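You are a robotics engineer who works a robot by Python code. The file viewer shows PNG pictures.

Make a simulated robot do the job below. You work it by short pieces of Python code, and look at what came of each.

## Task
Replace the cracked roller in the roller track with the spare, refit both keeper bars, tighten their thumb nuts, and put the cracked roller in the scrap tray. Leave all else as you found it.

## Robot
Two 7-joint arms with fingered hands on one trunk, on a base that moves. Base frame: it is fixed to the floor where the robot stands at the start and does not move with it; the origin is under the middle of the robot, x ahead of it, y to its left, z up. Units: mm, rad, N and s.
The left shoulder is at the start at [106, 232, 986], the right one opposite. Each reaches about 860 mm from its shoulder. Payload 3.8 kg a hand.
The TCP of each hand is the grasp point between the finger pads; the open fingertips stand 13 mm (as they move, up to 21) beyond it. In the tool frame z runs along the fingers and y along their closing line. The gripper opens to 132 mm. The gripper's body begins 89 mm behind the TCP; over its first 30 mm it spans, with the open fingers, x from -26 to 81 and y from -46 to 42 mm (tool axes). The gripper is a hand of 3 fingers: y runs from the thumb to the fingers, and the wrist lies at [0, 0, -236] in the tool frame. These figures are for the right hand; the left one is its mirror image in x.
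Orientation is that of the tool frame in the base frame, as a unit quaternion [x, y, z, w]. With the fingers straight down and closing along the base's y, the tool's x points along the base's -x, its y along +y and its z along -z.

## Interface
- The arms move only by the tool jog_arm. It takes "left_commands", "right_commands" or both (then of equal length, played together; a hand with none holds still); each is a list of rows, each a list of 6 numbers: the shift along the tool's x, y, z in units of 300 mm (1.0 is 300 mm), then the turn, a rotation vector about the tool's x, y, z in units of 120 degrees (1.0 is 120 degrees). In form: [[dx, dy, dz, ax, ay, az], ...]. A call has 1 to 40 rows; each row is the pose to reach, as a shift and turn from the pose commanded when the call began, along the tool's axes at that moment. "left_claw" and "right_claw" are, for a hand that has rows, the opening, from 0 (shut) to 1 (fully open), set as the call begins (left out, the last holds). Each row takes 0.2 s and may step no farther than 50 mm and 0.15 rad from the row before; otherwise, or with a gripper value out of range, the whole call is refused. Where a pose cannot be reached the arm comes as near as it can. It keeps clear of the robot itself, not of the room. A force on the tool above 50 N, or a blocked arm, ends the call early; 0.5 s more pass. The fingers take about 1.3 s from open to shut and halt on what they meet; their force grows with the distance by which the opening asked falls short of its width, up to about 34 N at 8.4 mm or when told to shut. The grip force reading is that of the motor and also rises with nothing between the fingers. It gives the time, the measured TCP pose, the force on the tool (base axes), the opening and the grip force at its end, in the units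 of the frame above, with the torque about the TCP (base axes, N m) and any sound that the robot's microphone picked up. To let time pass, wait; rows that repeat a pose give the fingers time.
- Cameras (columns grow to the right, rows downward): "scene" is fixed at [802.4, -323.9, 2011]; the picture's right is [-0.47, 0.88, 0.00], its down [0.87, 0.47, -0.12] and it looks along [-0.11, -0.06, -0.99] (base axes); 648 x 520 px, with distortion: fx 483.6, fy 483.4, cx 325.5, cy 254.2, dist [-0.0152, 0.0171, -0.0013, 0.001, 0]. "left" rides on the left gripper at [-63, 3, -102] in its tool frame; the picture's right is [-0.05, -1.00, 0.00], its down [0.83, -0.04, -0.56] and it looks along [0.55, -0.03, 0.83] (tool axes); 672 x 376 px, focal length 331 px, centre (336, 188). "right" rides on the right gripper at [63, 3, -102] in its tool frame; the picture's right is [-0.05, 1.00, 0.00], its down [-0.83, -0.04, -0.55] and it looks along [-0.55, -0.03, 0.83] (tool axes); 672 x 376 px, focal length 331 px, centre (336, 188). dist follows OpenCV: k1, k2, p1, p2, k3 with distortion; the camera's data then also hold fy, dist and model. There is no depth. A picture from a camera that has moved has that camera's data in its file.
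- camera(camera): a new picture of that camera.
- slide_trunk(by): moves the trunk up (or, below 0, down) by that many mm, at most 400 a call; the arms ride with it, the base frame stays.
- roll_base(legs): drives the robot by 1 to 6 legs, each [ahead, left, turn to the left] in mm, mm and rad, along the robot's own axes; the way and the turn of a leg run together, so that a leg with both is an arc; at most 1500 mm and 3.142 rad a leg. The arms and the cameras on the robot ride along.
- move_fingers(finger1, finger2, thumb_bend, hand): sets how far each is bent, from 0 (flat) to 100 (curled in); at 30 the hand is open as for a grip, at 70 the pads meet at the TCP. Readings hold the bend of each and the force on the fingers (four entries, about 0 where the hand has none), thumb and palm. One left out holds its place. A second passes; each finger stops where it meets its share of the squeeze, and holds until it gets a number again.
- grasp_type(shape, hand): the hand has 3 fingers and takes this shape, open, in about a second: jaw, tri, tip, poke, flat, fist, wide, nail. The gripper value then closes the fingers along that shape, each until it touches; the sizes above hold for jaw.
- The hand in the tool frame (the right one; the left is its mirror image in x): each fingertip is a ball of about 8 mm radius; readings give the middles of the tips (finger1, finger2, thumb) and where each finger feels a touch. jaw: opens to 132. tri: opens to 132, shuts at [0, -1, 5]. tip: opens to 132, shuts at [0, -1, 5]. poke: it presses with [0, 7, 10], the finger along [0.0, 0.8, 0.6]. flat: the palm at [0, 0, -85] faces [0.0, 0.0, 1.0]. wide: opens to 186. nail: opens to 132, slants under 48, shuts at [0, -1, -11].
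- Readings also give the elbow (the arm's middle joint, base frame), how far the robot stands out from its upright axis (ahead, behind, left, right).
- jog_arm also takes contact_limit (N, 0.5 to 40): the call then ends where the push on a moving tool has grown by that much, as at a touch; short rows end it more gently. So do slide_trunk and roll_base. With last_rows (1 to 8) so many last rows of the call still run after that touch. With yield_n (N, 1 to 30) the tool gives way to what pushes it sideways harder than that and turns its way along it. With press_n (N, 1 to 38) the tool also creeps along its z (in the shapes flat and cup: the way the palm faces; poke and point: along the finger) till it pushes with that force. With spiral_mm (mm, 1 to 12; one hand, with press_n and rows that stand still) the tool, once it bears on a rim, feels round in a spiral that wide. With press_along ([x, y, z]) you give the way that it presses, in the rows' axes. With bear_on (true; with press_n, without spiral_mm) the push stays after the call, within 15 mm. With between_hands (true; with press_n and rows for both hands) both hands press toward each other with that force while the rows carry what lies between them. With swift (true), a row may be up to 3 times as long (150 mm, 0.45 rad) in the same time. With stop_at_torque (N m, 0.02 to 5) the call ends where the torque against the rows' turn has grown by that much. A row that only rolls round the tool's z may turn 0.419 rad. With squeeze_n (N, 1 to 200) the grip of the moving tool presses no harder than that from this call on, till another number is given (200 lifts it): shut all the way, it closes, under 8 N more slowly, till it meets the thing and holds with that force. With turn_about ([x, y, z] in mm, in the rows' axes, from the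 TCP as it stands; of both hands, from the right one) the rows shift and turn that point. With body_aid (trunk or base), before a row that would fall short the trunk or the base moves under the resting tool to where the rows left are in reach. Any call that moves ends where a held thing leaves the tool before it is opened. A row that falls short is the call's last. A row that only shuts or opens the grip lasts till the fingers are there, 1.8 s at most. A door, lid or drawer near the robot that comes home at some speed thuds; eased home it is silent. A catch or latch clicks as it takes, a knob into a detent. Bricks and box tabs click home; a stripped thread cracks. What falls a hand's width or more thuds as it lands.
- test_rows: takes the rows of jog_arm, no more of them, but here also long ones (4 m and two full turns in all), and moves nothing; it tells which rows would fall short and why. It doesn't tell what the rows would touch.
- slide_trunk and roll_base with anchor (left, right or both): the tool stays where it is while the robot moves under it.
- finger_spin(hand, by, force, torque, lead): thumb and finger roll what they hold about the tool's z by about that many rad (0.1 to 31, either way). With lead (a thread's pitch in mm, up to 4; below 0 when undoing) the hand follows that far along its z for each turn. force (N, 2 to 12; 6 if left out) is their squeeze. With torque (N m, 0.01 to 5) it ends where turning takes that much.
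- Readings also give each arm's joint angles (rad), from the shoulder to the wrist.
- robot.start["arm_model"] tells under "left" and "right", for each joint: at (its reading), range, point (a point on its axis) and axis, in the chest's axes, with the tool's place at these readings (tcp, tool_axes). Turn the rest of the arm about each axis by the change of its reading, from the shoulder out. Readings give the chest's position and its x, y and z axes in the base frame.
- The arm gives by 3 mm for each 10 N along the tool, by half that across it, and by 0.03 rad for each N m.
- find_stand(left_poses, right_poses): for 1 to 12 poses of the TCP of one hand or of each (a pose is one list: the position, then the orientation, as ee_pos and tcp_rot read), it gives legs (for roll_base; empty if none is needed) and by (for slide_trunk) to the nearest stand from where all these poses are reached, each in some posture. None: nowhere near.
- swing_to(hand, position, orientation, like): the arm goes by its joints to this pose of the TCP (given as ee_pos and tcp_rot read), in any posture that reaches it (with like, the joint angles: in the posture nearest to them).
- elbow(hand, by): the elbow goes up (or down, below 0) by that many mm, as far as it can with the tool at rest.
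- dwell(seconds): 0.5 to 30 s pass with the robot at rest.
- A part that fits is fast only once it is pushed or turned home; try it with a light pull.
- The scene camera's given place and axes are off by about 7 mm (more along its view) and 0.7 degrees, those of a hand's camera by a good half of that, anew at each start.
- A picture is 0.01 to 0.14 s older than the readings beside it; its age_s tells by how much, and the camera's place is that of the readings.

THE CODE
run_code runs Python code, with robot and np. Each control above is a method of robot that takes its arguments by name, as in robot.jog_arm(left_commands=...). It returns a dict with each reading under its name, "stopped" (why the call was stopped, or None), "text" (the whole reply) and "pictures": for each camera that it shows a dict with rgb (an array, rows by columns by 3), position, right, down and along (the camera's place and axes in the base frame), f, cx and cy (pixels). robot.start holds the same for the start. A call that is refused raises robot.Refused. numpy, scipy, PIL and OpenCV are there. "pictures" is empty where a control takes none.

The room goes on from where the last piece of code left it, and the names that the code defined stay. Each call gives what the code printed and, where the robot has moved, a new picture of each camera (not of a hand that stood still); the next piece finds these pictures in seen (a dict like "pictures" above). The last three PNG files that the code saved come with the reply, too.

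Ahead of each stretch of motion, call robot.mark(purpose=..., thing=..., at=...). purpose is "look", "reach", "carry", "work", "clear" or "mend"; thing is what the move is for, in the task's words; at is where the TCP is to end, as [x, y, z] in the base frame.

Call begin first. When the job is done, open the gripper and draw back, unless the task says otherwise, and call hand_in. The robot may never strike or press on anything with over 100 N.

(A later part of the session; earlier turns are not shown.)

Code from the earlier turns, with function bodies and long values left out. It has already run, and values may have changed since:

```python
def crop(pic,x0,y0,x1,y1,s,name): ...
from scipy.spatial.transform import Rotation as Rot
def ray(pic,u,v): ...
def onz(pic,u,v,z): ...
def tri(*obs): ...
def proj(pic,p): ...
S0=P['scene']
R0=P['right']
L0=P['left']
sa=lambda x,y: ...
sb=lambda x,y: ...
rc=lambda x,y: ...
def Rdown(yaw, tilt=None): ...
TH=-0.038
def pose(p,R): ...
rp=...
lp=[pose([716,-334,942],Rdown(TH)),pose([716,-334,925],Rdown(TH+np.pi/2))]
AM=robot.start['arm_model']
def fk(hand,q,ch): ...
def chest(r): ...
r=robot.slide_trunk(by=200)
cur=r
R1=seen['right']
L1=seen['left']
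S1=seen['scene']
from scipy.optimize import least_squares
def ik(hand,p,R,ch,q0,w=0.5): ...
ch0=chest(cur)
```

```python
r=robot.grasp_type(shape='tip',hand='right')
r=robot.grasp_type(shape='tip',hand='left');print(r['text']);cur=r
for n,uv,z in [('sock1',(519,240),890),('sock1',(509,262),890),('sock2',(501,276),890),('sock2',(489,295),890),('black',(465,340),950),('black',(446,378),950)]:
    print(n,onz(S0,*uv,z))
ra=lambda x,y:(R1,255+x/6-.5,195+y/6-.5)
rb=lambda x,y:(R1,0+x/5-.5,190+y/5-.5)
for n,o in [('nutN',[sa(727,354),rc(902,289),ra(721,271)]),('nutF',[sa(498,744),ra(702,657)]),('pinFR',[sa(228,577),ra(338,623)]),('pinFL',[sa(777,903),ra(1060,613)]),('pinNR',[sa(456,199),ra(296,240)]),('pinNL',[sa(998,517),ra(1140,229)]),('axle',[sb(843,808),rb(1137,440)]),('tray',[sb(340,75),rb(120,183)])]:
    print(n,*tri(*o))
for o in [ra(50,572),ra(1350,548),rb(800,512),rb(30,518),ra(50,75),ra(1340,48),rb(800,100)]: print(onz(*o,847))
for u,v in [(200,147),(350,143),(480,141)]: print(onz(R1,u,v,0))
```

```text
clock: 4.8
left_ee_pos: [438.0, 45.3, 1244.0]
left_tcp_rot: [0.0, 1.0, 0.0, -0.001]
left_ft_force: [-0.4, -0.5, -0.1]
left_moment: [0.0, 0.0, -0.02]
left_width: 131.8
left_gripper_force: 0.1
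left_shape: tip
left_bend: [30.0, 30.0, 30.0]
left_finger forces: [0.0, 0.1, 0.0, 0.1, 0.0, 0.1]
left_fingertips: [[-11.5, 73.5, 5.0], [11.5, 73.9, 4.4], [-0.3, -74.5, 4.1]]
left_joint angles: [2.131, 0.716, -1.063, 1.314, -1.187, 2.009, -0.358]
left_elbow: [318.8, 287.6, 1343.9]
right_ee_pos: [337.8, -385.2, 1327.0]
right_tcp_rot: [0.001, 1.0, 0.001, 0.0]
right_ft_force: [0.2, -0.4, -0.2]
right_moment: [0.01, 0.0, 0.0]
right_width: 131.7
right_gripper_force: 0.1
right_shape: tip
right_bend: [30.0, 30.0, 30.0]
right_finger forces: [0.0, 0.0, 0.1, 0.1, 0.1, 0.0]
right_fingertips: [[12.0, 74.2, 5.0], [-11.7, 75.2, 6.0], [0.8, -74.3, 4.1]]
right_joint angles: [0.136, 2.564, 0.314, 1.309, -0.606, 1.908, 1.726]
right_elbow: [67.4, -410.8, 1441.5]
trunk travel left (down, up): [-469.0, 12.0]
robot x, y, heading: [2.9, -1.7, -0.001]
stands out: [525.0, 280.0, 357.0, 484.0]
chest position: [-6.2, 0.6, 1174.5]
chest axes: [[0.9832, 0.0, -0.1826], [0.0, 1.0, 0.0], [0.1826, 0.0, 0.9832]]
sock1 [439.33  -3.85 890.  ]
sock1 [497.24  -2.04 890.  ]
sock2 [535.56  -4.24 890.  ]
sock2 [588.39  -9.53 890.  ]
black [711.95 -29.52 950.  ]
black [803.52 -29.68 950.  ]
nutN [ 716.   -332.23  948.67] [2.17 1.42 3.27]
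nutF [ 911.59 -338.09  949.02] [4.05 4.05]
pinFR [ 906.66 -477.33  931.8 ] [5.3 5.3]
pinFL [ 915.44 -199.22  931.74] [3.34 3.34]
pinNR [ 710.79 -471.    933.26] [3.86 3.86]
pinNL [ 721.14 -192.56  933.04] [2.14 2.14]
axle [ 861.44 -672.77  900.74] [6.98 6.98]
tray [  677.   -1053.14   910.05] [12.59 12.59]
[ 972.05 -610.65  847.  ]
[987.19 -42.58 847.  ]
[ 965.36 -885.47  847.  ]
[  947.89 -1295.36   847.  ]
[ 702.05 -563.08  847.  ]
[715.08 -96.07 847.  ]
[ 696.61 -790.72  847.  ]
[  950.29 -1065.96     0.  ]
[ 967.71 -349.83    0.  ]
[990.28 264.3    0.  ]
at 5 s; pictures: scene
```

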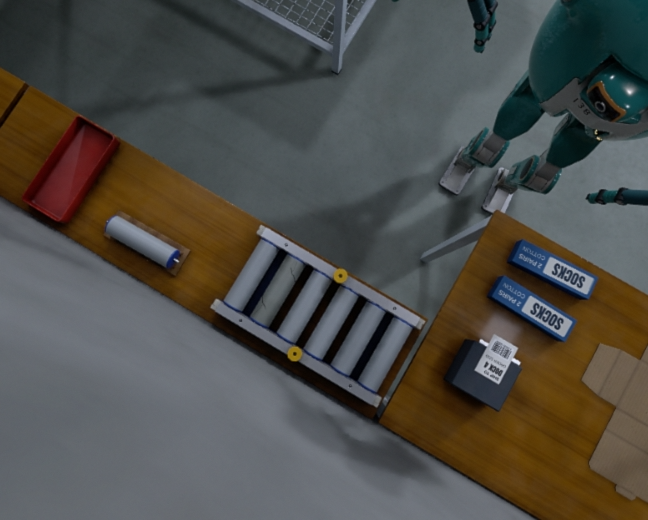

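```python
from scipy.spatial.transform import Slerp
def tcp(hand,r=None):
    r=r or cur
    return np.array(r[hand+'_ee_pos'],float),Rot.from_quat(r[hand+'_tcp_rot'])
def path(hand,wps,v=40,w=0.13,blend=25,n=None,start=None):
    """wps: list of (pos,Rot or None). eased, corner-blended list of poses"""
    p0,R0_=start or tcp(hand)
    ps=[p0];Rs=[R0_]
    for p,R in wps:
        ps.append(np.array(p,float));Rs.append(R if R is not None else Rs[-1])
    seg=[max(np.linalg.norm(ps[i+1]-ps[i])/v,(Rs[i+1]*Rs[i].inv()).magnitude()/w,1e-3) for i in range(len(ps)-1)]
    T=np.r_[0,np.cumsum(seg)];ps=np.array(ps)
    sl=Slerp(T,Rot.concatenate(Rs))
    def P(t):
        t=np.clip(t,0,T[-1])
        p=np.array([np.interp(t,T,ps[:,k]) for k in range(3)])
        for i in range(1,len(ps)-1):
            b=min(blend/v,seg[i-1]/2,seg[i]/2)
            if abs(t-T[i])<b:
                a=ps[i]+(ps[i-1]-ps[i])*b/seg[i-1];c=ps[i]+(ps[i+1]-ps[i])*b/seg[i];s=(t-T[i]+b)/(2*b)
                p=(1-s)**2*a+2*s*(1-s)*ps[i]+s*s*c
        return p
    N=int(np.ceil(T[-1]))+ (2 if T[-1]>2 else 1)
    if n: N=max(N,n)
    wts=np.ones(N)
    if N>=4: wts[0]=wts[-1]=0.4;wts[1]=wts[-2]=0.8
    elif N==3: wts[0]=wts[-1]=0.6
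    ts=np.cumsum(wts)/wts.sum()*T[-1]
    return [(P(t),sl(min(t,T[-1]))) for t in ts]
def rows(hand,poses):
    p0,R=tcp(hand)
    return [list(map(float,np.r_[R.inv().apply(p-p0)/300,(R.inv()*Q).as_rotvec()/np.radians(120)])) for p,Q in poses]
def mk(left=None,right=None,**kw):
    pk={k:kw[k] for k in ('v','w','blend') if k in kw}
    N=max(len(path(h,x,**pk)) for h,x in (('left',left),('right',right)) if x is not None)
    N=max(N,kw.get('n',0))
    a={}
    for h,x in (('left',left),('right',right)):
        if x is not None:
            ps=path(h,x,n=N,**pk);ps+= [ps[-1]]*kw.get('hold',0)
            a[h+'_commands']=rows(h,ps)
    return a
def show(r,hs=('left','right')):
    print('t',r['clock'],'stopped:',r['stopped'])
    for h in hs:
        p,R=tcp(h,r);y=R.apply([0,1,0]);z=R.apply([0,0,1])
        print(h,p,'yaw %.1f'%np.degrees(np.arctan2(-y[0],y[1])),'z',np.round(z*1000).astype(int),'F',r[h+'_ft_force'],'M',r[h+'_moment'],'w',r[h+'_width'],'g',r[h+'_gripper_force'],'q',r[h+'_joint angles'])
    known=('clock','left_','right_','trunk','robot x','stands','chest')
    for l in r['text'].split('\n'):
        if not l.startswith(known): print('  >',l)
def go(left=None,right=None,lw=None,rw=None,test=False,**kw):
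    global cur
    pk={k:kw.pop(k) for k in ('v','w','blend','n','hold') if k in kw}
    a=mk(left,right,**pk)
    if test:
        print(len(list(a.values())[0]),'rows',robot.test_rows(**a)['text']);return
    if lw is not None:a['left_claw']=lw/132
    if rw is not None:a['right_claw']=rw/132
    cur=robot.jog_arm(**a,**kw);show(cur,[h for h,x in (('left',left),('right',right)) if x is not None]);return cur
D=np.radians
go(left=[([305,62,1110],Rdown(D(80)))],test=True)
robot.mark(purpose='reach',thing='near thumb nut',at=[716,-334,1110])
r=go(left=[([305,62,1110],Rdown(D(80)))],lw=52)
print(r['left_fingertips'],r['left_elbow'],r['stands out'])
```

```text
13 rows every row is in reach
left fingertips at the last pose, as now bent (base frame): [[233.0, 87.0, 1105.0], [229.0, 63.0, 1105.0], [378.0, 49.0, 1107.0]]
t 7.7 stopped: None
left [ 303.9   63.8 1110.7] yaw 80.2 z [    5    -3 -1000] F [1.0, 0.2, -0.4] M [0.03, 0.01, 0.01] w 51.5 g 0.1 q [2.248, 1.0, -1.456, 2.14, -1.004, 1.419, 1.388]
  > left joints allow a turn about the tool's z of: [4.538, -2.094]
[[-12.2, 34.7, 4.6], [12.1, 34.7, 5.3], [0.7, -34.6, 4.4]] [272.9, 360.7, 1377.6] [379.0, 280.0, 423.0, 484.0]
at 8 s; pictures: scene, left
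```

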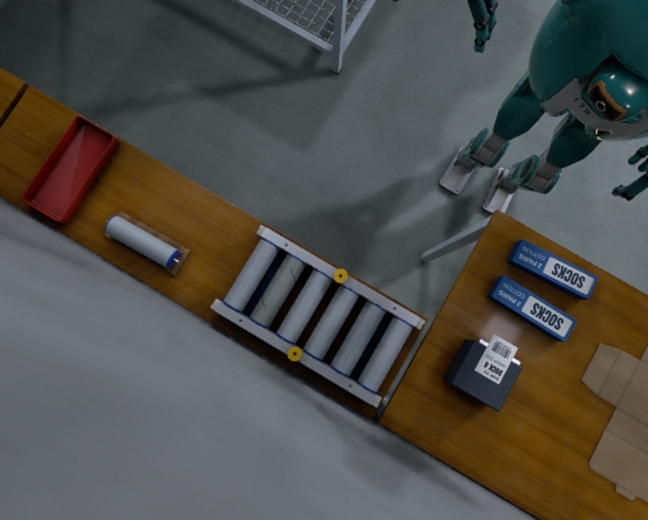

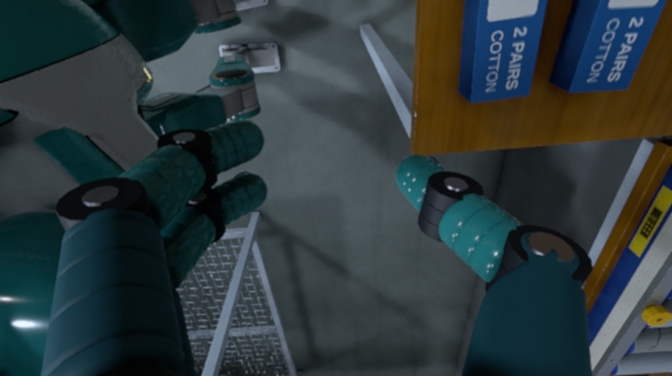

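```python
L2=seen['left']
def intool(pic,u,v,hand,xplane,r=None):
    p,R=tcp(hand,r);o,d=ray(pic,u,v);o=R.inv().apply(o-p);d=R.inv().apply(d)
    return o+d*(xplane-o[0])/d[0]
for n,u,v,x in [('f dip',185,139,-22),('f pip',99,196,-23),('f pip out',57,208,-23),('f tip',245,140,-12),('t dip',455,183,-10),('t pip',550,245,-11),('t pip out',592,262,-11),('t tip',416,175,0)]:
    print(n,intool(L2,u,v,'left',x))
for n,u,v,x in [('f dip',103,141,-22),('f pip',70,202,-23),('f pip out',22,220,-23),('t dip',543,187,-10),('t pip',558,248,-11),('t pip out',603,268,-11)]:
    print('open',n,intool(L0,u,v,'left',x,robot.start))
crop(L2,0,0,672,376,2,'a.png')
```

```text
f dip [-22.    42.24 -22.21]
f pip [-23.    48.   -50.79]
f pip out [-23.    53.14 -55.02]
f tip [-12.    32.    -0.73]
t dip [-10.   -35.46 -19.29]
t pip [-11.   -49.52 -46.62]
t pip out [-11.   -56.31 -51.69]
t tip [  0.   -29.57   1.2 ]
open f dip [-22.    66.56 -20.1 ]
open f pip [-23.    56.11 -48.89]
open f pip out [-23.    60.85 -54.85]
open t dip [-10.   -63.55 -14.44]
open t pip [-11.   -51.36 -43.63]
open t pip out [-11.   -58.34 -49.7 ]
at 8 s; pictures: a.png
```

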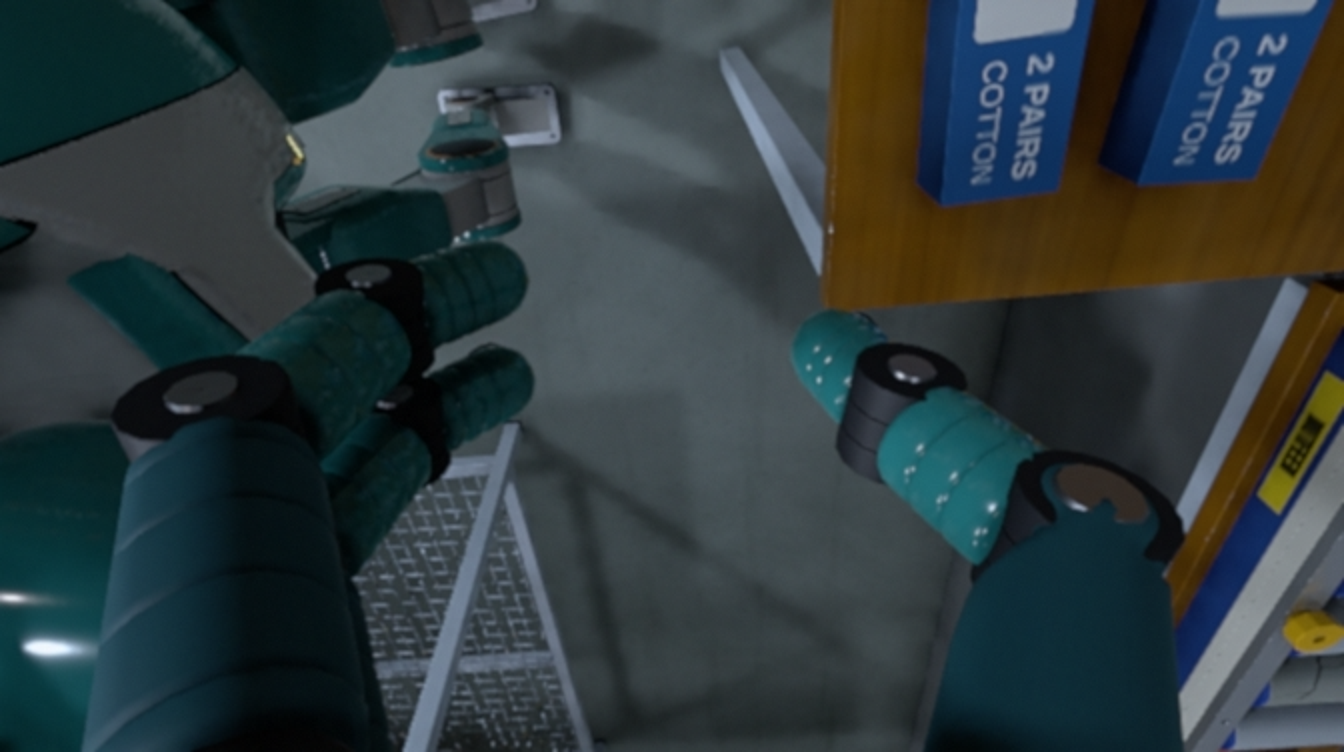

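```python
robot.mark(purpose='reach',thing='near thumb nut',at=[716,-334,1110])
cur=robot.roll_base(legs=[[160,-365,0],[262,-85,0.15]]);show(cur);print(cur['robot x, y, heading'],cur['chest position'],cur['stands out'])
```

```text
t 13.6 stopped: None
left [ 713.7 -322.8 1114. ] yaw 88.4 z [    6     0 -1000] F [0.5, 0.0, -0.3] M [-0.03, -0.05, 0.01] w 51.5 g 0.1 q [2.248, 0.998, -1.454, 2.135, -0.998, 1.424, 1.384]
right [ 812.4 -760.1 1327.5] yaw 8.3 z [    0     2 -1000] F [-0.6, 0.8, 0.9] M [-0.02, 0.0, -0.02] w 131.7 g 0.0 q [0.127, 2.564, 0.316, 1.309, -0.606, 1.904, 1.726]
[422.7, -425.9, 0.146] [416.2, -429.6, 1173.3] [379.0, 280.0, 422.0, 484.0]
at 14 s; pictures: scene, right, left
```

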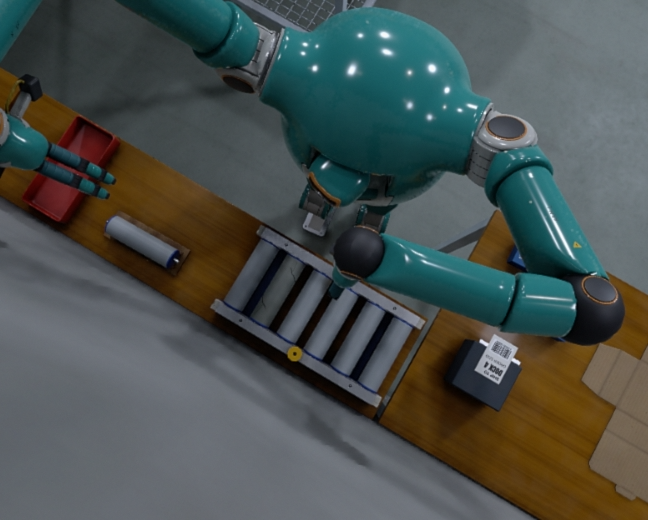

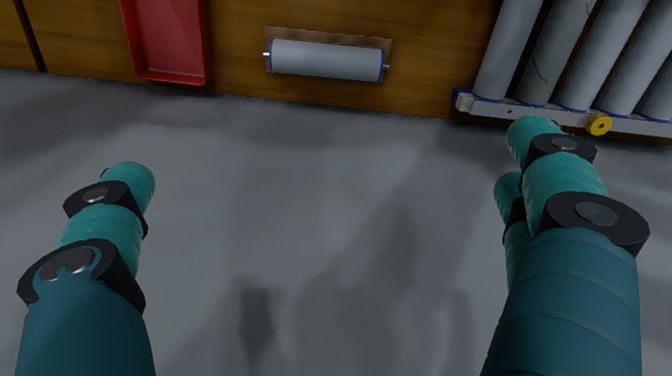

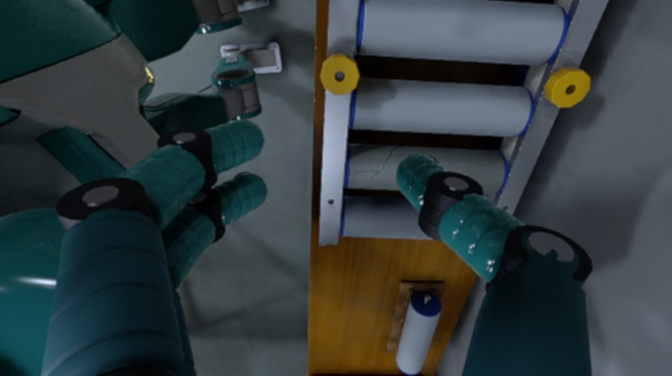

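```python
R3=seen['right'];L3=seen['left'];S3=seen['scene'];r3=cur
crop(L3,300,0,620,260,4.5,'a.png')
crop(R3,430,40,672,160,6,'b.png')
crop(R3,100,0,420,130,4.5,'c.png')
```

```text
at 14 s; pictures: a.png, b.png, c.png
```

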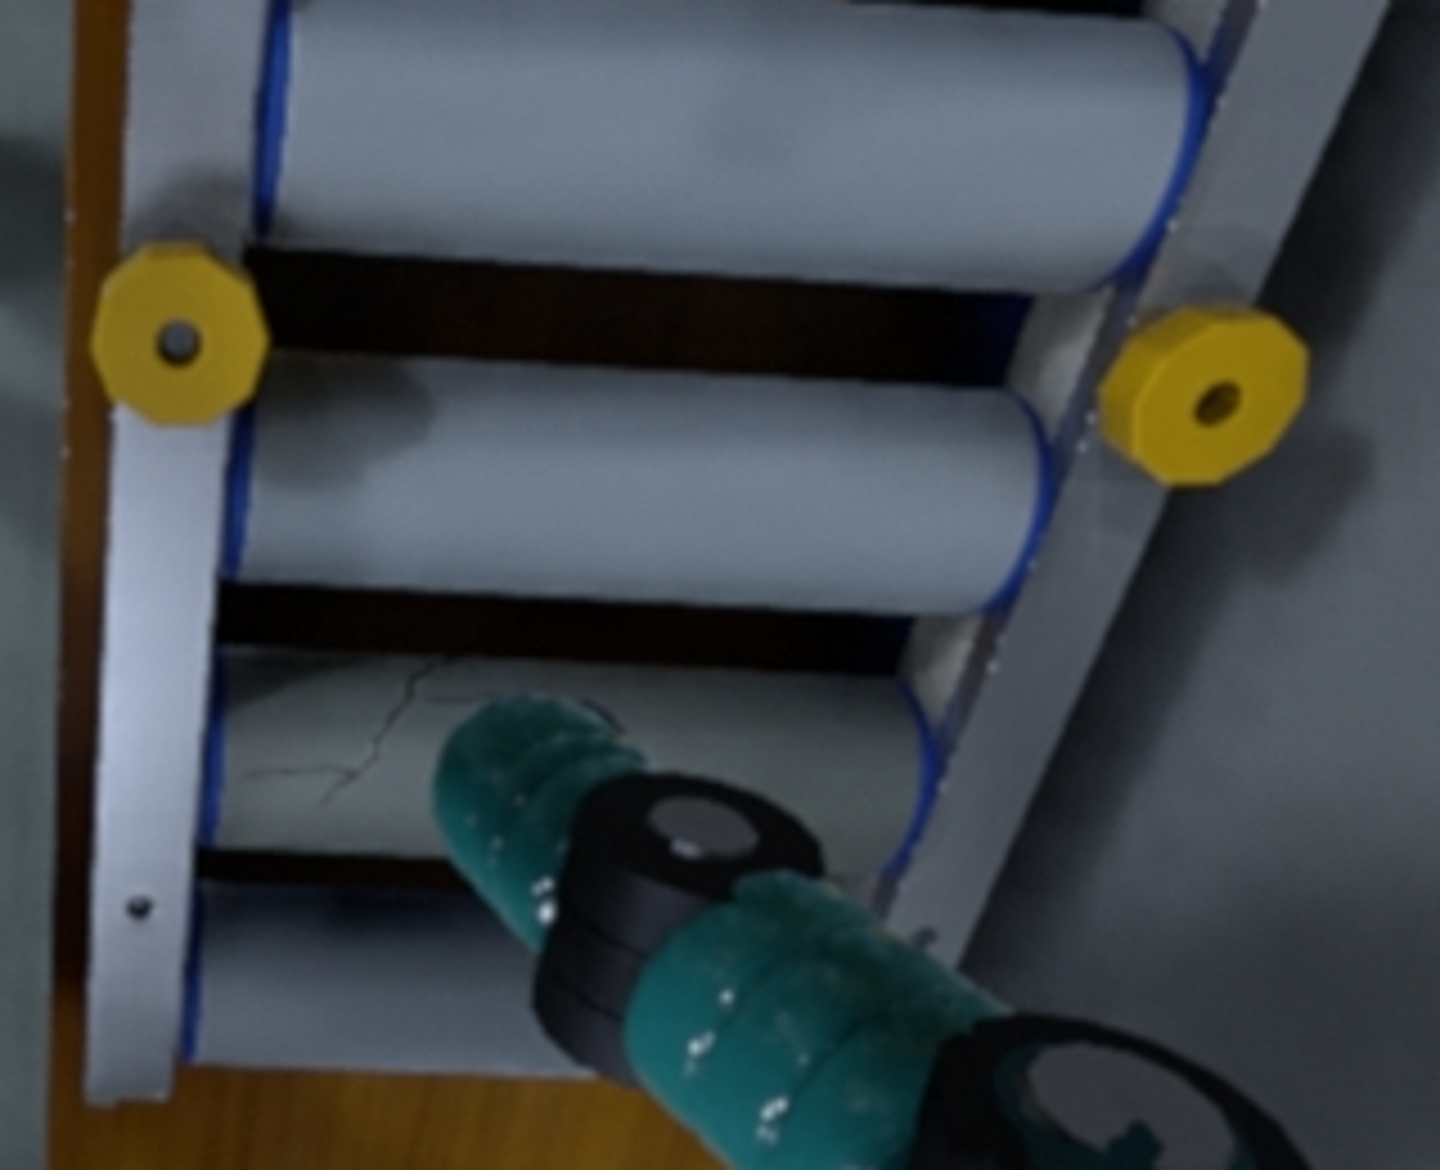

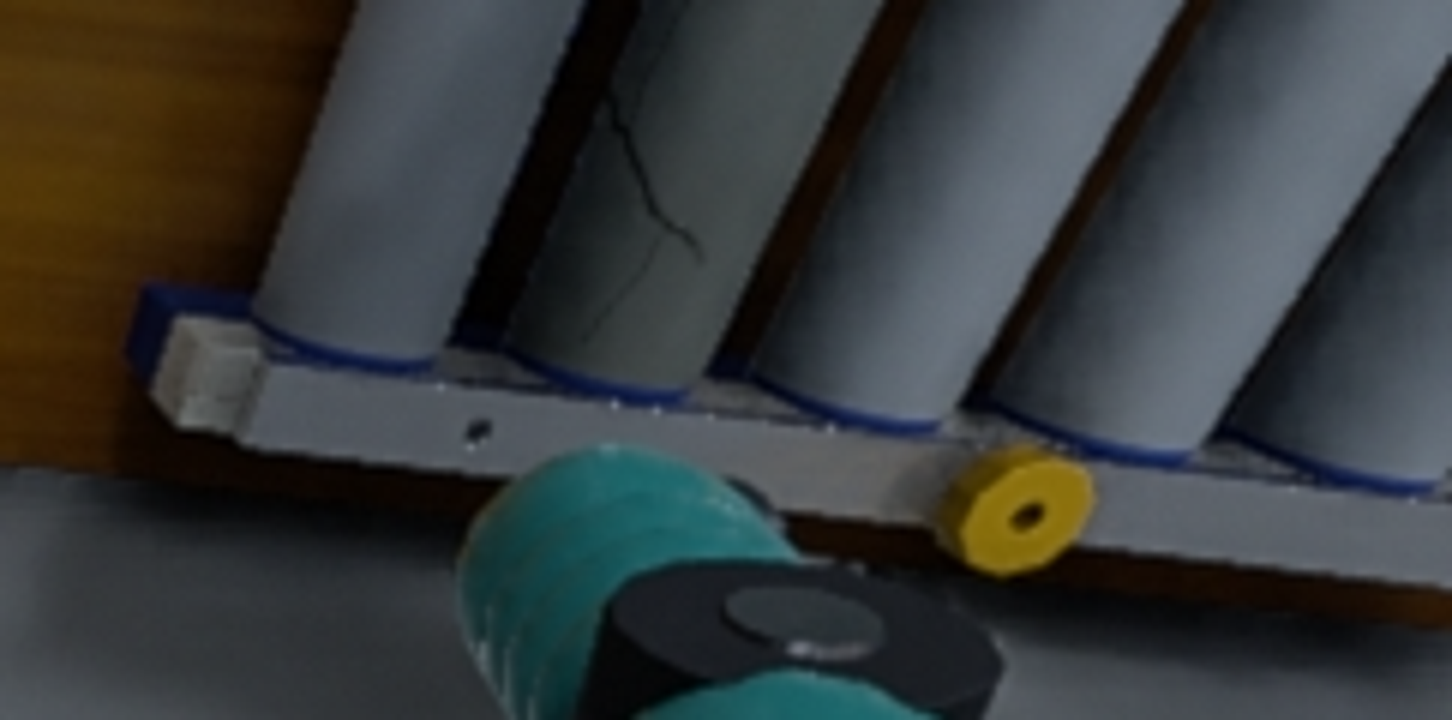

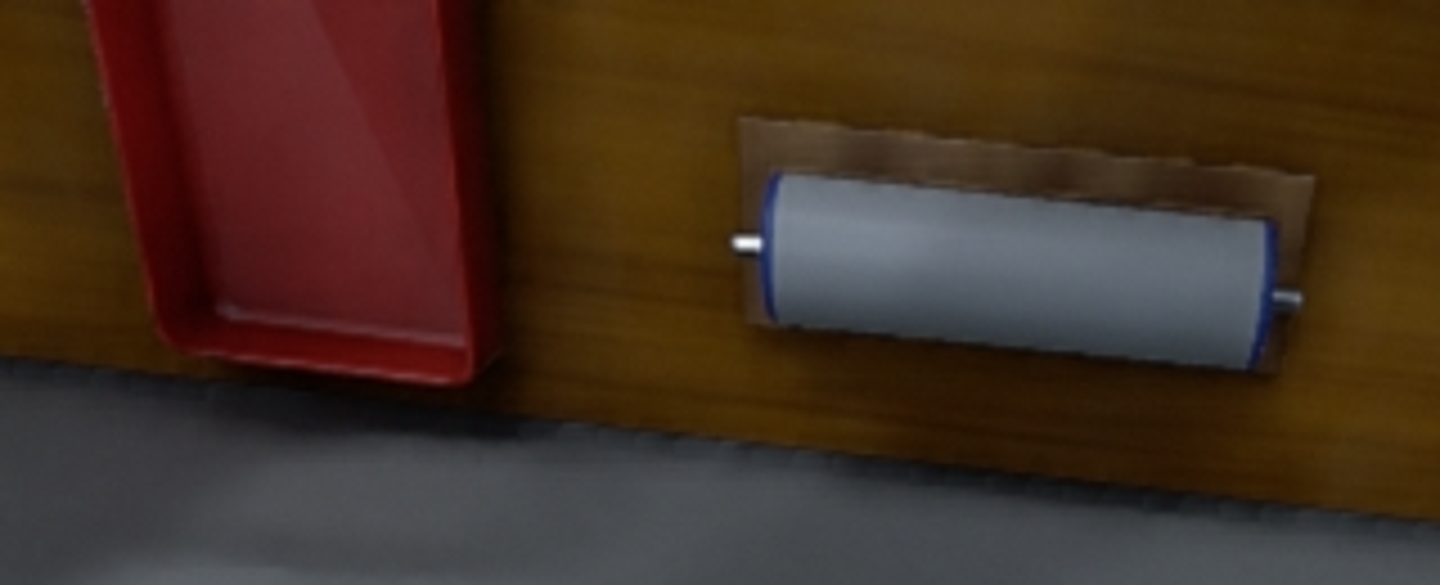

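```python
def cr(pic,x0,y0,s): return lambda x,y:(pic,x0+x/s-.5,y0+y/s-.5)
l3=cr(L3,300,0,4.5);r3b=cr(R3,430,40,6);r3c=cr(R3,100,0,4.5)
camof={id(S0):'s',id(S1):'s',id(S3):'s',id(R0):'r',id(R1):'r',id(R3):'r',id(L0):'l',id(L1):'l',id(L2):'l',id(L3):'l'}
OBS={
'nutN':[sa(727,354),rc(902,289),ra(721,271),l3(180,343)],
'nutF':[sa(498,744),ra(702,657),l3(1218,403),r3b(1026,516)],
'pinNR':[sa(456,199),rc(573,254),ra(296,240),l3(139,907)],
'pinNL':[sa(998,517),rc(1226,248),ra(1140,229)],
'pinFR':[sa(228,577),ra(338,623),r3b(478,431),l3(924,938)],
'pinFL':[sa(777,903),ra(1060,613)],
'axleL':[sb(843,808),rc(241,381),rb(1137,440),r3c(1301,300)],
'axleR':[sb(482,605),r3c(733,243)],
'cradleNL':[sb(901,752),rc(249,291),rb(1145,340),r3c(1315,177)],
'cradleNR':[sb(548,553),rb(730,352),r3c(739,117)],
'trayFL':[sb(250,612),r3c(470,384)],
'trayFR':[sb(60,495),r3c(160,347)],
}
def corr(pic,c):
    B=np.array([pic['right'],pic['down'],pic['along']]).T
    B=Rot.from_matrix(B).as_matrix()
    B2=B@Rot.from_rotvec(c[3:]).as_matrix()
    q=dict(pic);q['position']=np.array(pic['position'])+B@c[:3];q['right'],q['down'],q['along']=B2.T
    return q
def bundle(OBS,verbose=True,extra=None):
    names=list(OBS);X0=np.array([tri(*OBS[n])[0] for n in names])
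    sig={'s':np.r_[5,5,8,[0.009]*3],'r':np.r_[3,3,3,[0.006]*3],'l':np.r_[3,3,3,[0.006]*3]}
    def un(x): return {k:x[6*i:6*i+6]*sig[k] for i,k in enumerate('srl')},x[18:].reshape(-1,3)
    def f(x):
        C,X=un(x);res=[x[:18]];cache={}
        for n,p in zip(names,X):
            for pic,u,v in OBS[n]:
                if id(pic) not in cache: cache[id(pic)]=corr(pic,C[camof[id(pic)]])
                q=cache[id(pic)];d=np.linalg.norm(p-q['position'])
                res.append((proj(q,p)-[u,v])/np.hypot(0.4,0.35*q['f']/d))
        if extra: res.append(extra(C,dict(zip(names,X))))
        return np.concatenate(res)
    s=least_squares(f,np.r_[np.zeros(18),X0.ravel()],loss='soft_l1',f_scale=2)
    C,X=un(s.x);cov=np.linalg.inv(s.jac.T@s.jac);sd=np.sqrt(np.diag(cov))[18:].reshape(-1,3)
    if verbose:
        for k in C: print(k,C[k][:3],np.degrees(C[k][3:]))
        for n,p,e in zip(names,X,sd): print(n,p,'sd',np.round(e,1),[round(float(np.linalg.norm(proj(corr(pic,C[camof[id(pic)]]),p)-[u,v])),1) for pic,u,v in OBS[n]])
    return C,dict(zip(names,X))
CAL,PT=bundle(OBS)
def cc(o): return (corr(o[0],CAL[camof[id(o[0])]]),o[1],o[2])
for z in (850,856,862):
    print(z,'back',[onz(*cc(o),z)[:2] for o in [r3c(700,434),r3c(1430,522),r3b(1440,628),ra(50,572),ra(1350,548),sa(890,1068),sa(0,548)]])
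    print(z,'front',[onz(*cc(o),z)[:2] for o in [l3(50,1100),l3(75,50),ra(50,75),ra(1340,48),sa(200,0),sa(1163,570)]])
```

```text
s [ 1.49  1.24 12.26] [-0.14 -0.23 -0.42]
r [ 1.52 -2.42 -0.13] [ 0.1  -0.81 -0.21]
l [ 1.56  4.44 -0.78] [-0.33  0.26 -0.08]
nutN [ 719.49 -336.1   940.42] sd [2.4 2.3 2.5] [0.3, 0.5, 0.2, 0.1]
nutF [ 914.37 -342.03  940.31] sd [2.3 2.4 2.6] [0.2, 0.2, 0.1, 0.2]
pinNR [ 714.53 -476.06  923.93] sd [2.5 2.4 2.4] [0.2, 0.2, 0.2, 0.1]
pinNL [ 724.03 -196.32  921.65] sd [2.6 2.4 2.6] [0.2, 0.5, 0.5]
pinFR [ 910.45 -481.84  923.07] sd [2.4 2.5 2.6] [0.1, 0.3, 0.1, 0.1]
pinFL [ 917.87 -202.61  922.33] sd [2.7 2.5 3.2] [0.0, 0.0]
axleL [ 865.99 -678.61  892.58] sd [2.5 2.5 2.7] [0.2, 0.2, 0.1, 0.2]
axleR [ 864.26 -873.34  897.37] sd [2.7 2.9 5.2] [0.4, 0.3]
cradleNL [ 831.46 -675.93  862.15] sd [2.5 2.6 2.7] [1.0, 0.3, 0.2, 0.1]
cradleNR [ 829.96 -876.76  862.82] sd [2.6 2.7 3.2] [0.1, 0.3, 0.1]
trayFL [ 920.47 -968.8   895.51] sd [3.  3.4 6.2] [0.3, 0.2]
trayFR [  915.67 -1073.78   900.54] sd [3.3 4.9 7.8] [0.2, 0.2]
850 back [array([ 947.41, -898.35]), array([ 956.95, -604.21]), array([ 969.44, -114.81]), array([ 964.12, -619.17]), array([972.5 , -58.24]), array([ 966.22, -113.45]), array([ 958.08, -594.34])]
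850 front [array([ 686.37, -611.64]), array([ 696.7 , -298.67]), array([ 695.66, -570.54]), array([ 706.08, -108.83]), array([ 683.64, -642.92]), array([ 703.37, -107.89])]
856 back [array([ 945.32, -896.96]), array([ 954.76, -605.88]), array([ 967.12, -121.56]), array([ 956.96, -616.68]), array([965.25, -61.58]), array([ 965.36, -114.54]), array([ 957.26, -592.92])]
856 front [array([ 686.8 , -605.89]), array([ 696.97, -298.04]), array([ 691.29, -568.55]), array([ 701.61, -111.64]), array([ 684.26, -641.25]), array([ 703.88, -109.01])]
862 back [array([ 943.23, -895.58]), array([ 952.57, -607.54]), array([ 964.8, -128.3]), array([ 949.79, -614.18]), array([958.  , -64.93]), array([ 964.5 , -115.64]), array([ 956.45, -591.51])]
862 front [array([ 687.24, -600.15]), array([ 697.23, -297.41]), array([ 686.92, -566.56]), array([ 697.13, -114.46]), array([ 684.87, -639.58]), array([ 704.4 , -110.13])]
at 14 s; pictures: none, as the robot has not moved
```

```python
for o in [(R0,200,165.5),(R0,300,164),(R0,380,162.5),(R0,480,160),(R1,200,147),(R1,350,143),(R1,480,141),(L2,502,160),(L2,490,215)]:
    print(onz(*cc(o),0))
def enh(pic,x0,y0,x1,y1,s,name,g=0.5):
    a=pic['rgb'].astype(float)/255
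    crop((np.clip(a**g*1.2-0.15,0,1)*255).astype(np.uint8),x0,y0,x1,y1,s,name)
enh(R1,330,100,540,320,5,'a.png')
enh(L2,420,100,672,376,4,'b.png')
enh(S0,320,360,460,480,8,'c.png')
```

```text
[  945.02 -1024.01     0.  ]
[ 958.89 -593.49    0.  ]
[ 968.37 -254.15    0.  ]
[977.02 162.78   0.  ]
[  944.39 -1090.4      0.  ]
[ 960.58 -371.13    0.  ]
[981.85 237.82   0.  ]
[ 943.44 -643.28    0.  ]
[ 936.43 -942.62    0.  ]
at 14 s; pictures: a.png, b.png, c.png
```

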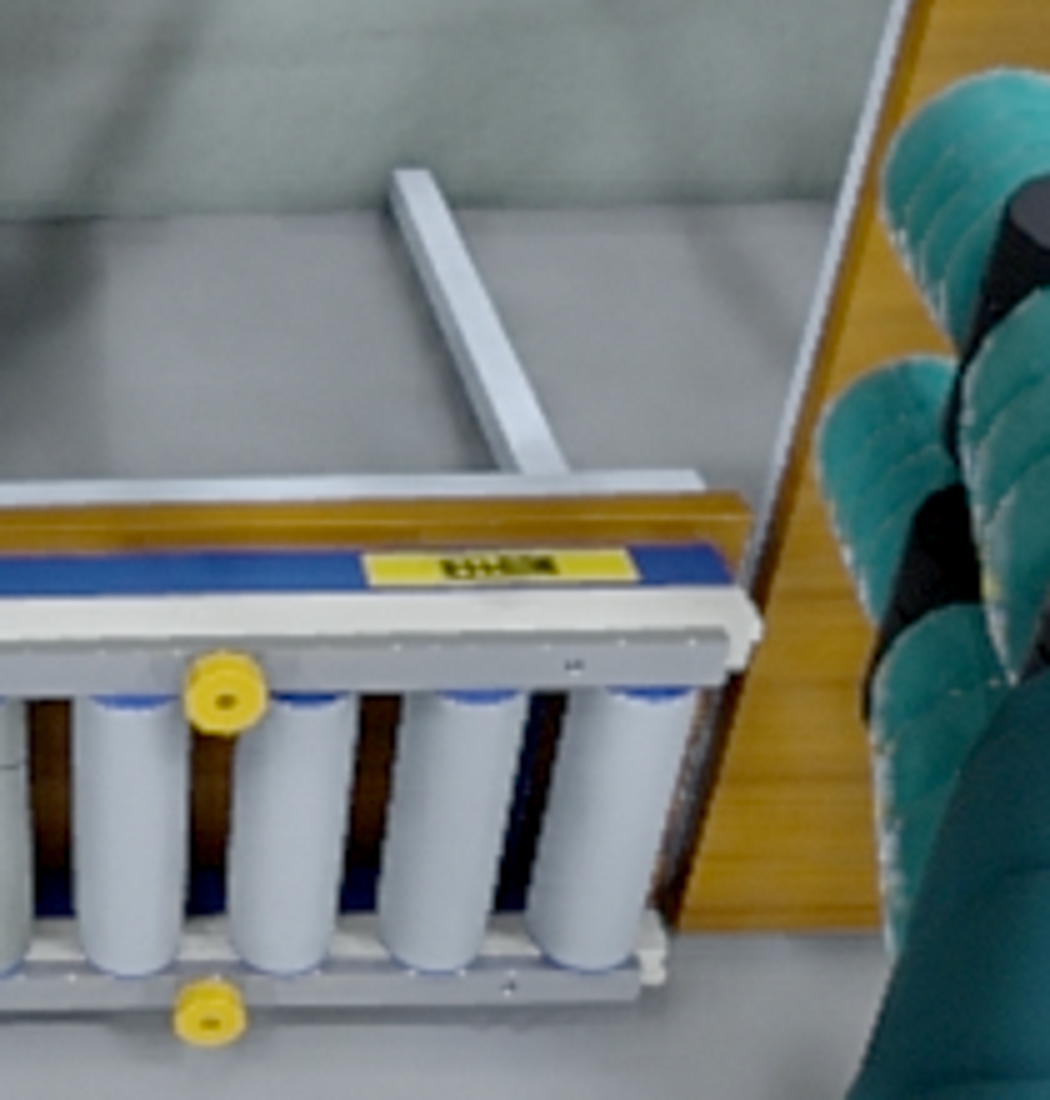

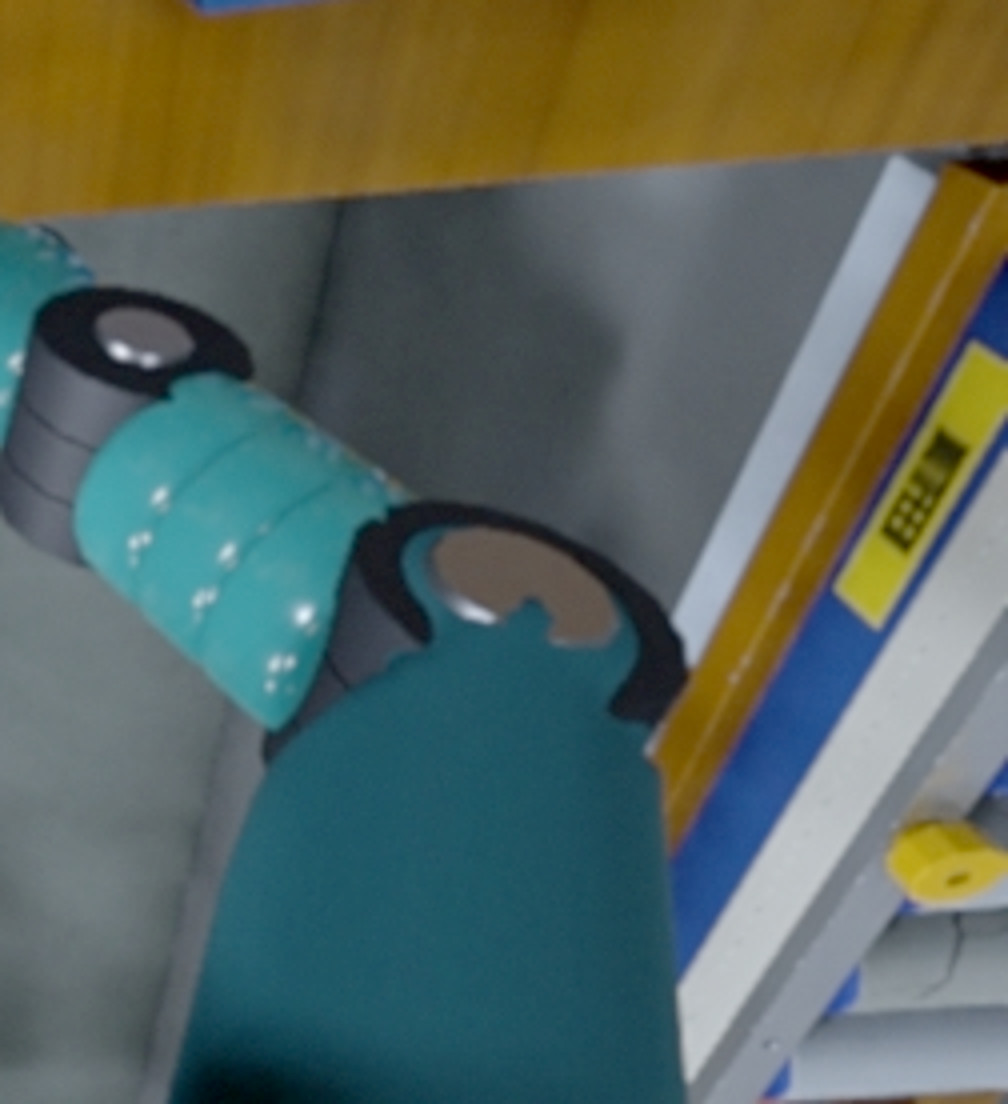

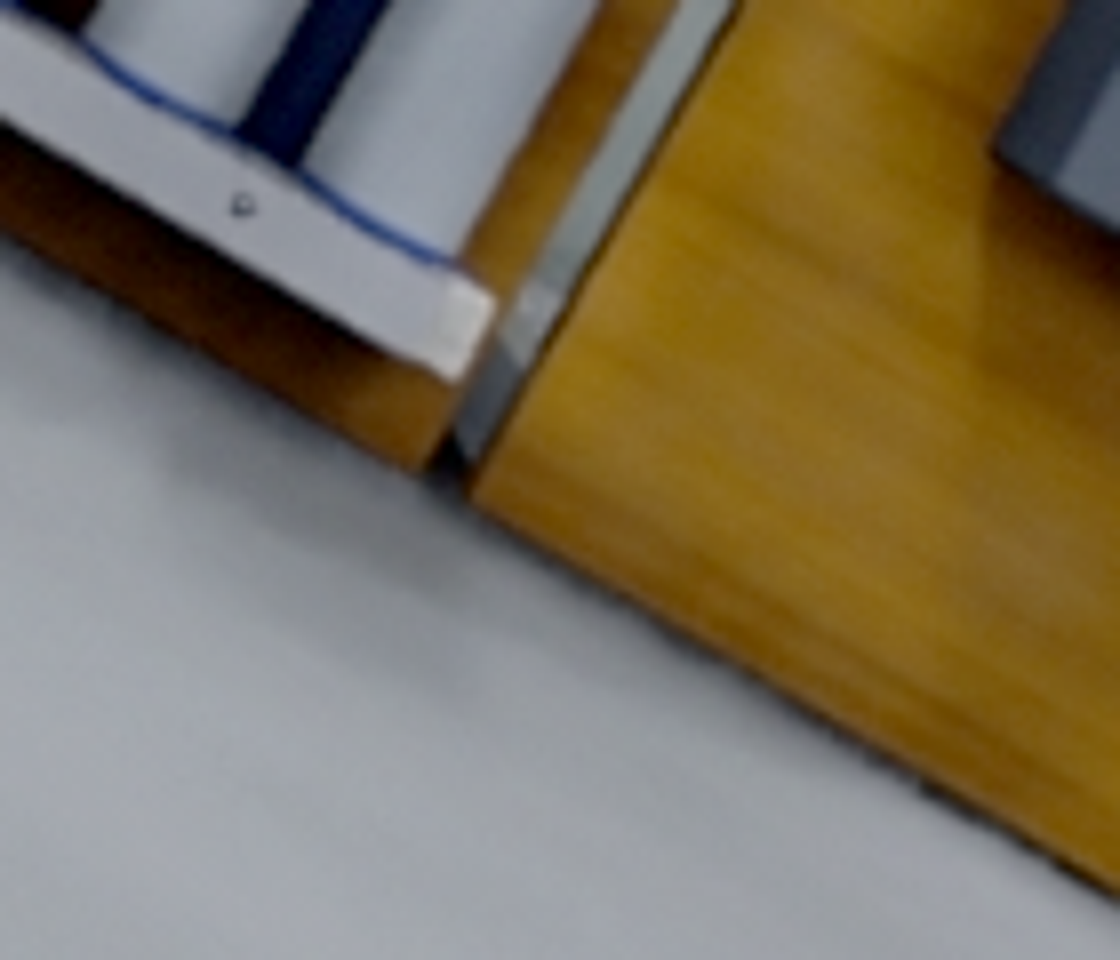

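```python
Lw=[([719.5,-336,985],Rdown(D(88)))]
Rw=[([890,-400,1080],Rdown(D(12))),([911,-343,1000],Rdown(D(12)))]
go(left=Lw,right=Rw,test=True)
```

```text
16 rows right hand would fall short: row 7, 8, 9, 10, 11, 12, 13, 14, 15, 16 (row 7: joint 2 at its end (1 is at the shoulder); short by 4.0 mm and 0.0 rad; another posture of the arm reaches the last pose; with body_aid the robot looks for a place from which the rows are in reach)
left fingertips at the last pose, as now bent (base frame): [[686.0, -322.0, 978.0], [685.0, -346.0, 978.0], [754.0, -337.0, 979.0]]
right fingertips at the last pose, as now bent (base frame): [[885.0, -273.0, 995.0], [908.0, -268.0, 995.0], [927.0, -417.0, 996.0]]
at 14 s; pictures: scene
```

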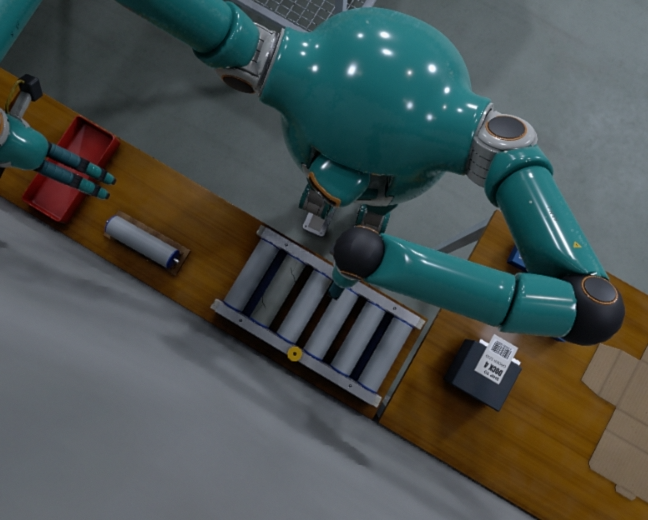

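```python
def simq(hand,wps,**k):
    q=np.array(cur[hand+'_joint angles']);ch=chest(cur)
    for p,R in path(hand,wps,**k):
        q,e,m=ik(hand,p,R,ch,q,w=3)
        print(p.round(),q,round(e,1),round(m,2),fk(hand,q,ch)[2][3].round())
for Rw in ([([830,-730,1120],Rdown(D(12))),([885,-420,1030],None),([911,-343,1000],Rdown(D(12)))],
           [([850,-650,1100],Rdown(D(12))),([911,-343,1000],Rdown(D(12)))]):
    print(robot.test_rows(**mk(left=Lw,right=Rw,blend=120))['text'])
simq('right',Rw,blend=120)
```

```text
right hand would fall short: row 12, 13, 14, 15, 16, 17, 18 (row 12: joint 2 at its end (1 is at the shoulder); short by 39.0 mm and 0.0 rad; another posture of the arm reaches the last pose; with body_aid the robot looks for a place from which the rows are in reach)
left fingertips at the last pose, as now bent (base frame): [[686.0, -322.0, 978.0], [685.0, -346.0, 978.0], [754.0, -337.0, 979.0]]
right fingertips at the last pose, as now bent (base frame): [[885.0, -273.0, 995.0], [908.0, -268.0, 995.0], [927.0, -417.0, 996.0]]
right hand would fall short: row 10, 11, 12, 13, 14, 15, 16, 17 (row 10: joint 2 at its end (1 is at the shoulder); short by 5.0 mm and 0.0 rad; another posture of the arm reaches the last pose; with body_aid the robot looks for a place from which the rows are in reach)
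left fingertips at the last pose, as now bent (base frame): [[686.0, -322.0, 978.0], [685.0, -346.0, 978.0], [754.0, -337.0, 979.0]]
right fingertips at the last pose, as now bent (base frame): [[885.0, -273.0, 995.0], [908.0, -268.0, 995.0], [927.0, -417.0, 996.0]]
[ 815. -754. 1314.] [ 0.13  2.56  0.32  1.36 -0.6   1.87  1.75] 0.0 0.01 [ 546. -828. 1441.]
[ 819. -740. 1287.] [ 0.13  2.54  0.31  1.47 -0.6   1.78  1.8 ] 0.0 0.03 [ 548. -832. 1438.]
[ 825. -724. 1253.] [ 0.11  2.53  0.32  1.58 -0.61  1.67  1.85] 0.0 0.04 [ 552. -834. 1435.]
[ 830. -708. 1219.] [ 0.07  2.53  0.32  1.67 -0.61  1.56  1.88] 0.0 0.03 [ 559. -832. 1434.]
[ 836. -691. 1186.] [ 0.01  2.55  0.34  1.74 -0.62  1.45  1.91] 0.0 0.02 [ 570. -826. 1434.]
[ 842. -671. 1157.] [-0.08  2.57  0.4   1.79 -0.63  1.36  1.96] 0.0 0.0 [ 585. -819. 1432.]
[ 848. -648. 1130.] [-0.21  2.57  0.52  1.82 -0.68  1.3   2.03] 0.0 0.0 [ 606. -815. 1423.]
[ 854. -623. 1107.] [-0.37  2.57  0.69  1.82 -0.76  1.28  2.14] 0.0 0.0 [ 632. -812. 1409.]
[ 861. -594. 1088.] [-0.59  2.57  0.94  1.79 -0.88  1.3   2.27] 0.1 0.0 [ 662. -810. 1385.]
[ 867. -562. 1072.] [-1.05  2.57  1.5   1.75 -1.14  1.48  2.46] 1.6 0.0 [ 706. -817. 1320.]
[ 874. -527. 1060.] [-1.12  2.57  1.57  1.8  -1.19  1.4   2.51] 23.3 0.0 [ 711. -819. 1309.]
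[ 881. -492. 1048.] [-1.14  2.57  1.57  1.85 -1.22  1.29  2.55] 46.3 0.0 [ 712. -820. 1305.]
[ 888. -456. 1037.] [-1.15  2.57  1.56  1.88 -1.25  1.17  2.58] 70.0 0.0 [ 713. -821. 1301.]
[ 896. -421. 1025.] [-1.15  2.57  1.53  1.92 -1.27  1.05  2.61] 94.7 0.0 [ 713. -821. 1301.]
[ 903. -386. 1014.] [-1.15  2.57  1.5   1.95 -1.3   0.94  2.64] 120.4 0.0 [ 714. -822. 1300.]
[ 908. -357. 1005.] [-1.15  2.57  1.47  1.97 -1.32  0.85  2.66] 141.9 0.0 [ 714. -822. 1299.]
[ 911. -343. 1000.] [-1.15  2.57  1.46  1.98 -1.33  0.81  2.67] 153.0 0.0 [ 714. -822. 1299.]
at 14 s; pictures: scene
```

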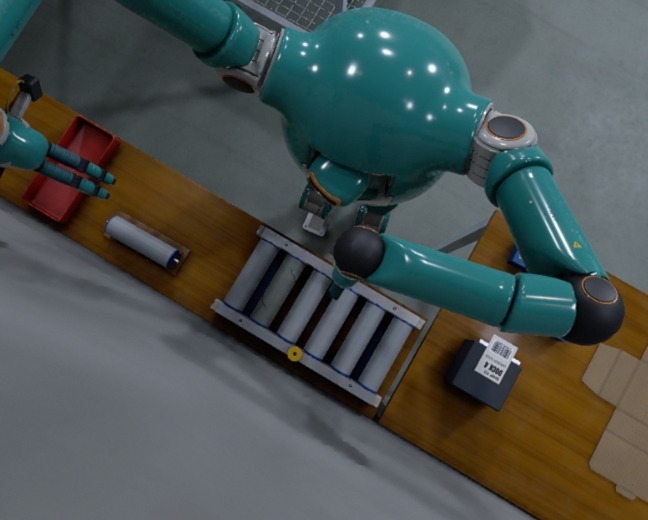

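```python
def wallx(y): return 963+0.026*(y+342)
HANDPTS=np.array([[x,y,z] for x in (-28,28) for y in (-84,84) for z in (13,-60)]+[[81,3,-102],[-40,0,-180],[0,45,-150],[0,-45,-150]])
def simswing(hand,q1,N=10,pr=True):
    q0=np.array(cur[hand+'_joint angles']);ch=chest(cur);mn=1e9
    for s in np.linspace(0,1,N+1):
        p,R,pts=fk(hand,q0+(q1-q0)*s,ch)
        H=HANDPTS@R.T+p
        c=min((wallx(H[:,1])-H[:,0]).min(),wallx(pts[3][1])-pts[3][0]-60,wallx(pts[5][1])-pts[5][0]-45);mn=min(mn,c)
        if pr: print(round(s,1),p.round(),'z',R[:,2].round(2),'elbow',pts[3].round(),'wall',round(c))
    return mn
ch=chest(cur)
for tgt in ([820,-520,1100],[850,-480,1080],[780,-560,1120],[880,-420,1050]):
    for qn in ([1.9,0.6,-1.5,1.6,-1.2,1.3,2.5],[1.4,0.9,-1.1,1.6,-1.4,1.7,2.5]):
        q,e,m=ik('right',np.array(tgt),Rdown(D(12)),ch,np.array(qn))
        print(tgt,q,round(e,1),round(m,2),'min wall',round(simswing('right',q,pr=False)))
q,e,m=ik('right',np.array([820,-520,1100]),Rdown(D(12)),ch,np.array([1.9,0.6,-1.5,1.6,-1.2,1.3,2.5]));simswing('right',q)
```

```text
[820, -520, 1100] [ 2.09  1.19 -1.47  2.01 -1.11  1.53  2.75] 0.0 0.25 min wall 23
[820, -520, 1100] [ 1.69  1.08 -0.94  2.01 -1.26  1.83  2.87] 0.0 0.13 min wall 25
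[850, -480, 1080] [ 2.07  1.04 -1.51  1.87 -1.15  1.49  2.73] 0.0 0.27 min wall -11
[850, -480, 1080] [ 1.7   0.94 -1.    1.86 -1.36  1.82  2.84] 0.0 0.16 min wall -9
[780, -560, 1120] [ 2.12  1.35 -1.42  2.17 -1.03  1.57  2.77] 0.0 0.23 min wall 64
[780, -560, 1120] [ 1.7   1.23 -0.88  2.16 -1.13  1.83  2.91] 0.0 0.09 min wall 65
[880, -420, 1050] [ 2.04  0.83 -1.54  1.66 -1.19  1.44  2.72] 0.0 0.29 min wall -54
[880, -420, 1050] [ 1.71  0.74 -1.07  1.65 -1.46  1.78  2.8 ] 0.0 0.2 min wall -52
0.0 [ 813. -761. 1326.] z [ 0.  0. -1.] elbow [ 547. -826. 1442.] wall 94
0.1 [ 804. -810. 1309.] z [ 0.05  0.09 -0.99] elbow [ 524. -870. 1417.] wall 113
0.2 [ 803. -839. 1276.] z [ 0.07  0.18 -0.98] elbow [ 515. -907. 1383.] wall 110
0.3 [ 812. -843. 1235.] z [ 0.07  0.27 -0.96] elbow [ 522. -935. 1345.] wall 96
0.4 [ 828. -823. 1195.] z [ 0.04  0.34 -0.94] elbow [ 543. -951. 1310.] wall 79
0.5 [ 845. -783. 1162.] z [-0.01  0.38 -0.92] elbow [ 577. -955. 1282.] wall 57
0.6 [ 857. -727. 1138.] z [-0.06  0.38 -0.92] elbow [ 617. -946. 1265.] wall 34
0.7 [ 860. -665. 1123.] z [-0.1   0.34 -0.93] elbow [ 659. -925. 1263.] wall 23
0.8 [ 853. -605. 1113.] z [-0.11  0.26 -0.96] elbow [ 697. -893. 1275.] wall 30
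0.9 [ 838. -555. 1106.] z [-0.08  0.14 -0.99] elbow [ 725. -853. 1301.] wall 55
1.0 [ 820. -520. 1100.] z [-0.  0. -1.] elbow [ 740. -808. 1337.] wall 92
at 14 s; pictures: none, as the robot has not moved
```

```python
tg=np.array([785,-535,1085.])
q,e,m=ik('right',tg,Rdown(D(15)),ch,np.array([2.0,0.8,-1.5,1.8,-1.1,1.4,2.6]));print(q,simswing('right',q,pr=False))
robot.mark(purpose='reach',thing='far thumb nut',at=[911,-343,1000])
cur=robot.swing_to(hand='right',position=tg.tolist(),orientation=Rdown(D(15)).as_quat().tolist(),like=q.tolist());show(cur,['right']);print(cur['right_elbow'])
R4=robot.camera(camera='right')['pictures']['right'];camof[id(R4)]='r'
Rw=[([880,-390,1030],Rdown(D(12))),([911,-343,995],Rdown(D(12)))]
go(left=Lw,right=Rw,test=True)
```

```text
[ 2.1   1.26 -1.48  2.18 -1.11  1.48  2.77] 48.63620356829267
t 18.0 stopped: None
right [ 785.2 -534.9 1084.9] yaw 14.7 z [   -2     2 -1000] F [-1.3, 0.1, -0.6] M [0.01, 0.03, 0.0] w 131.7 g 0.1 q [2.019, 1.255, -1.412, 2.171, -1.127, 1.506, 2.784]
[731.6, -829.5, 1327.9]
9 rows every row is in reach
left fingertips at the last pose, as now bent (base frame): [[686.0, -323.0, 980.0], [685.0, -347.0, 980.0], [754.0, -338.0, 981.0]]
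right fingertips at the last pose, as now bent (base frame): [[882.0, -273.0, 990.0], [906.0, -268.0, 990.0], [926.0, -416.0, 991.0]]
at 18 s; pictures: scene, right
```

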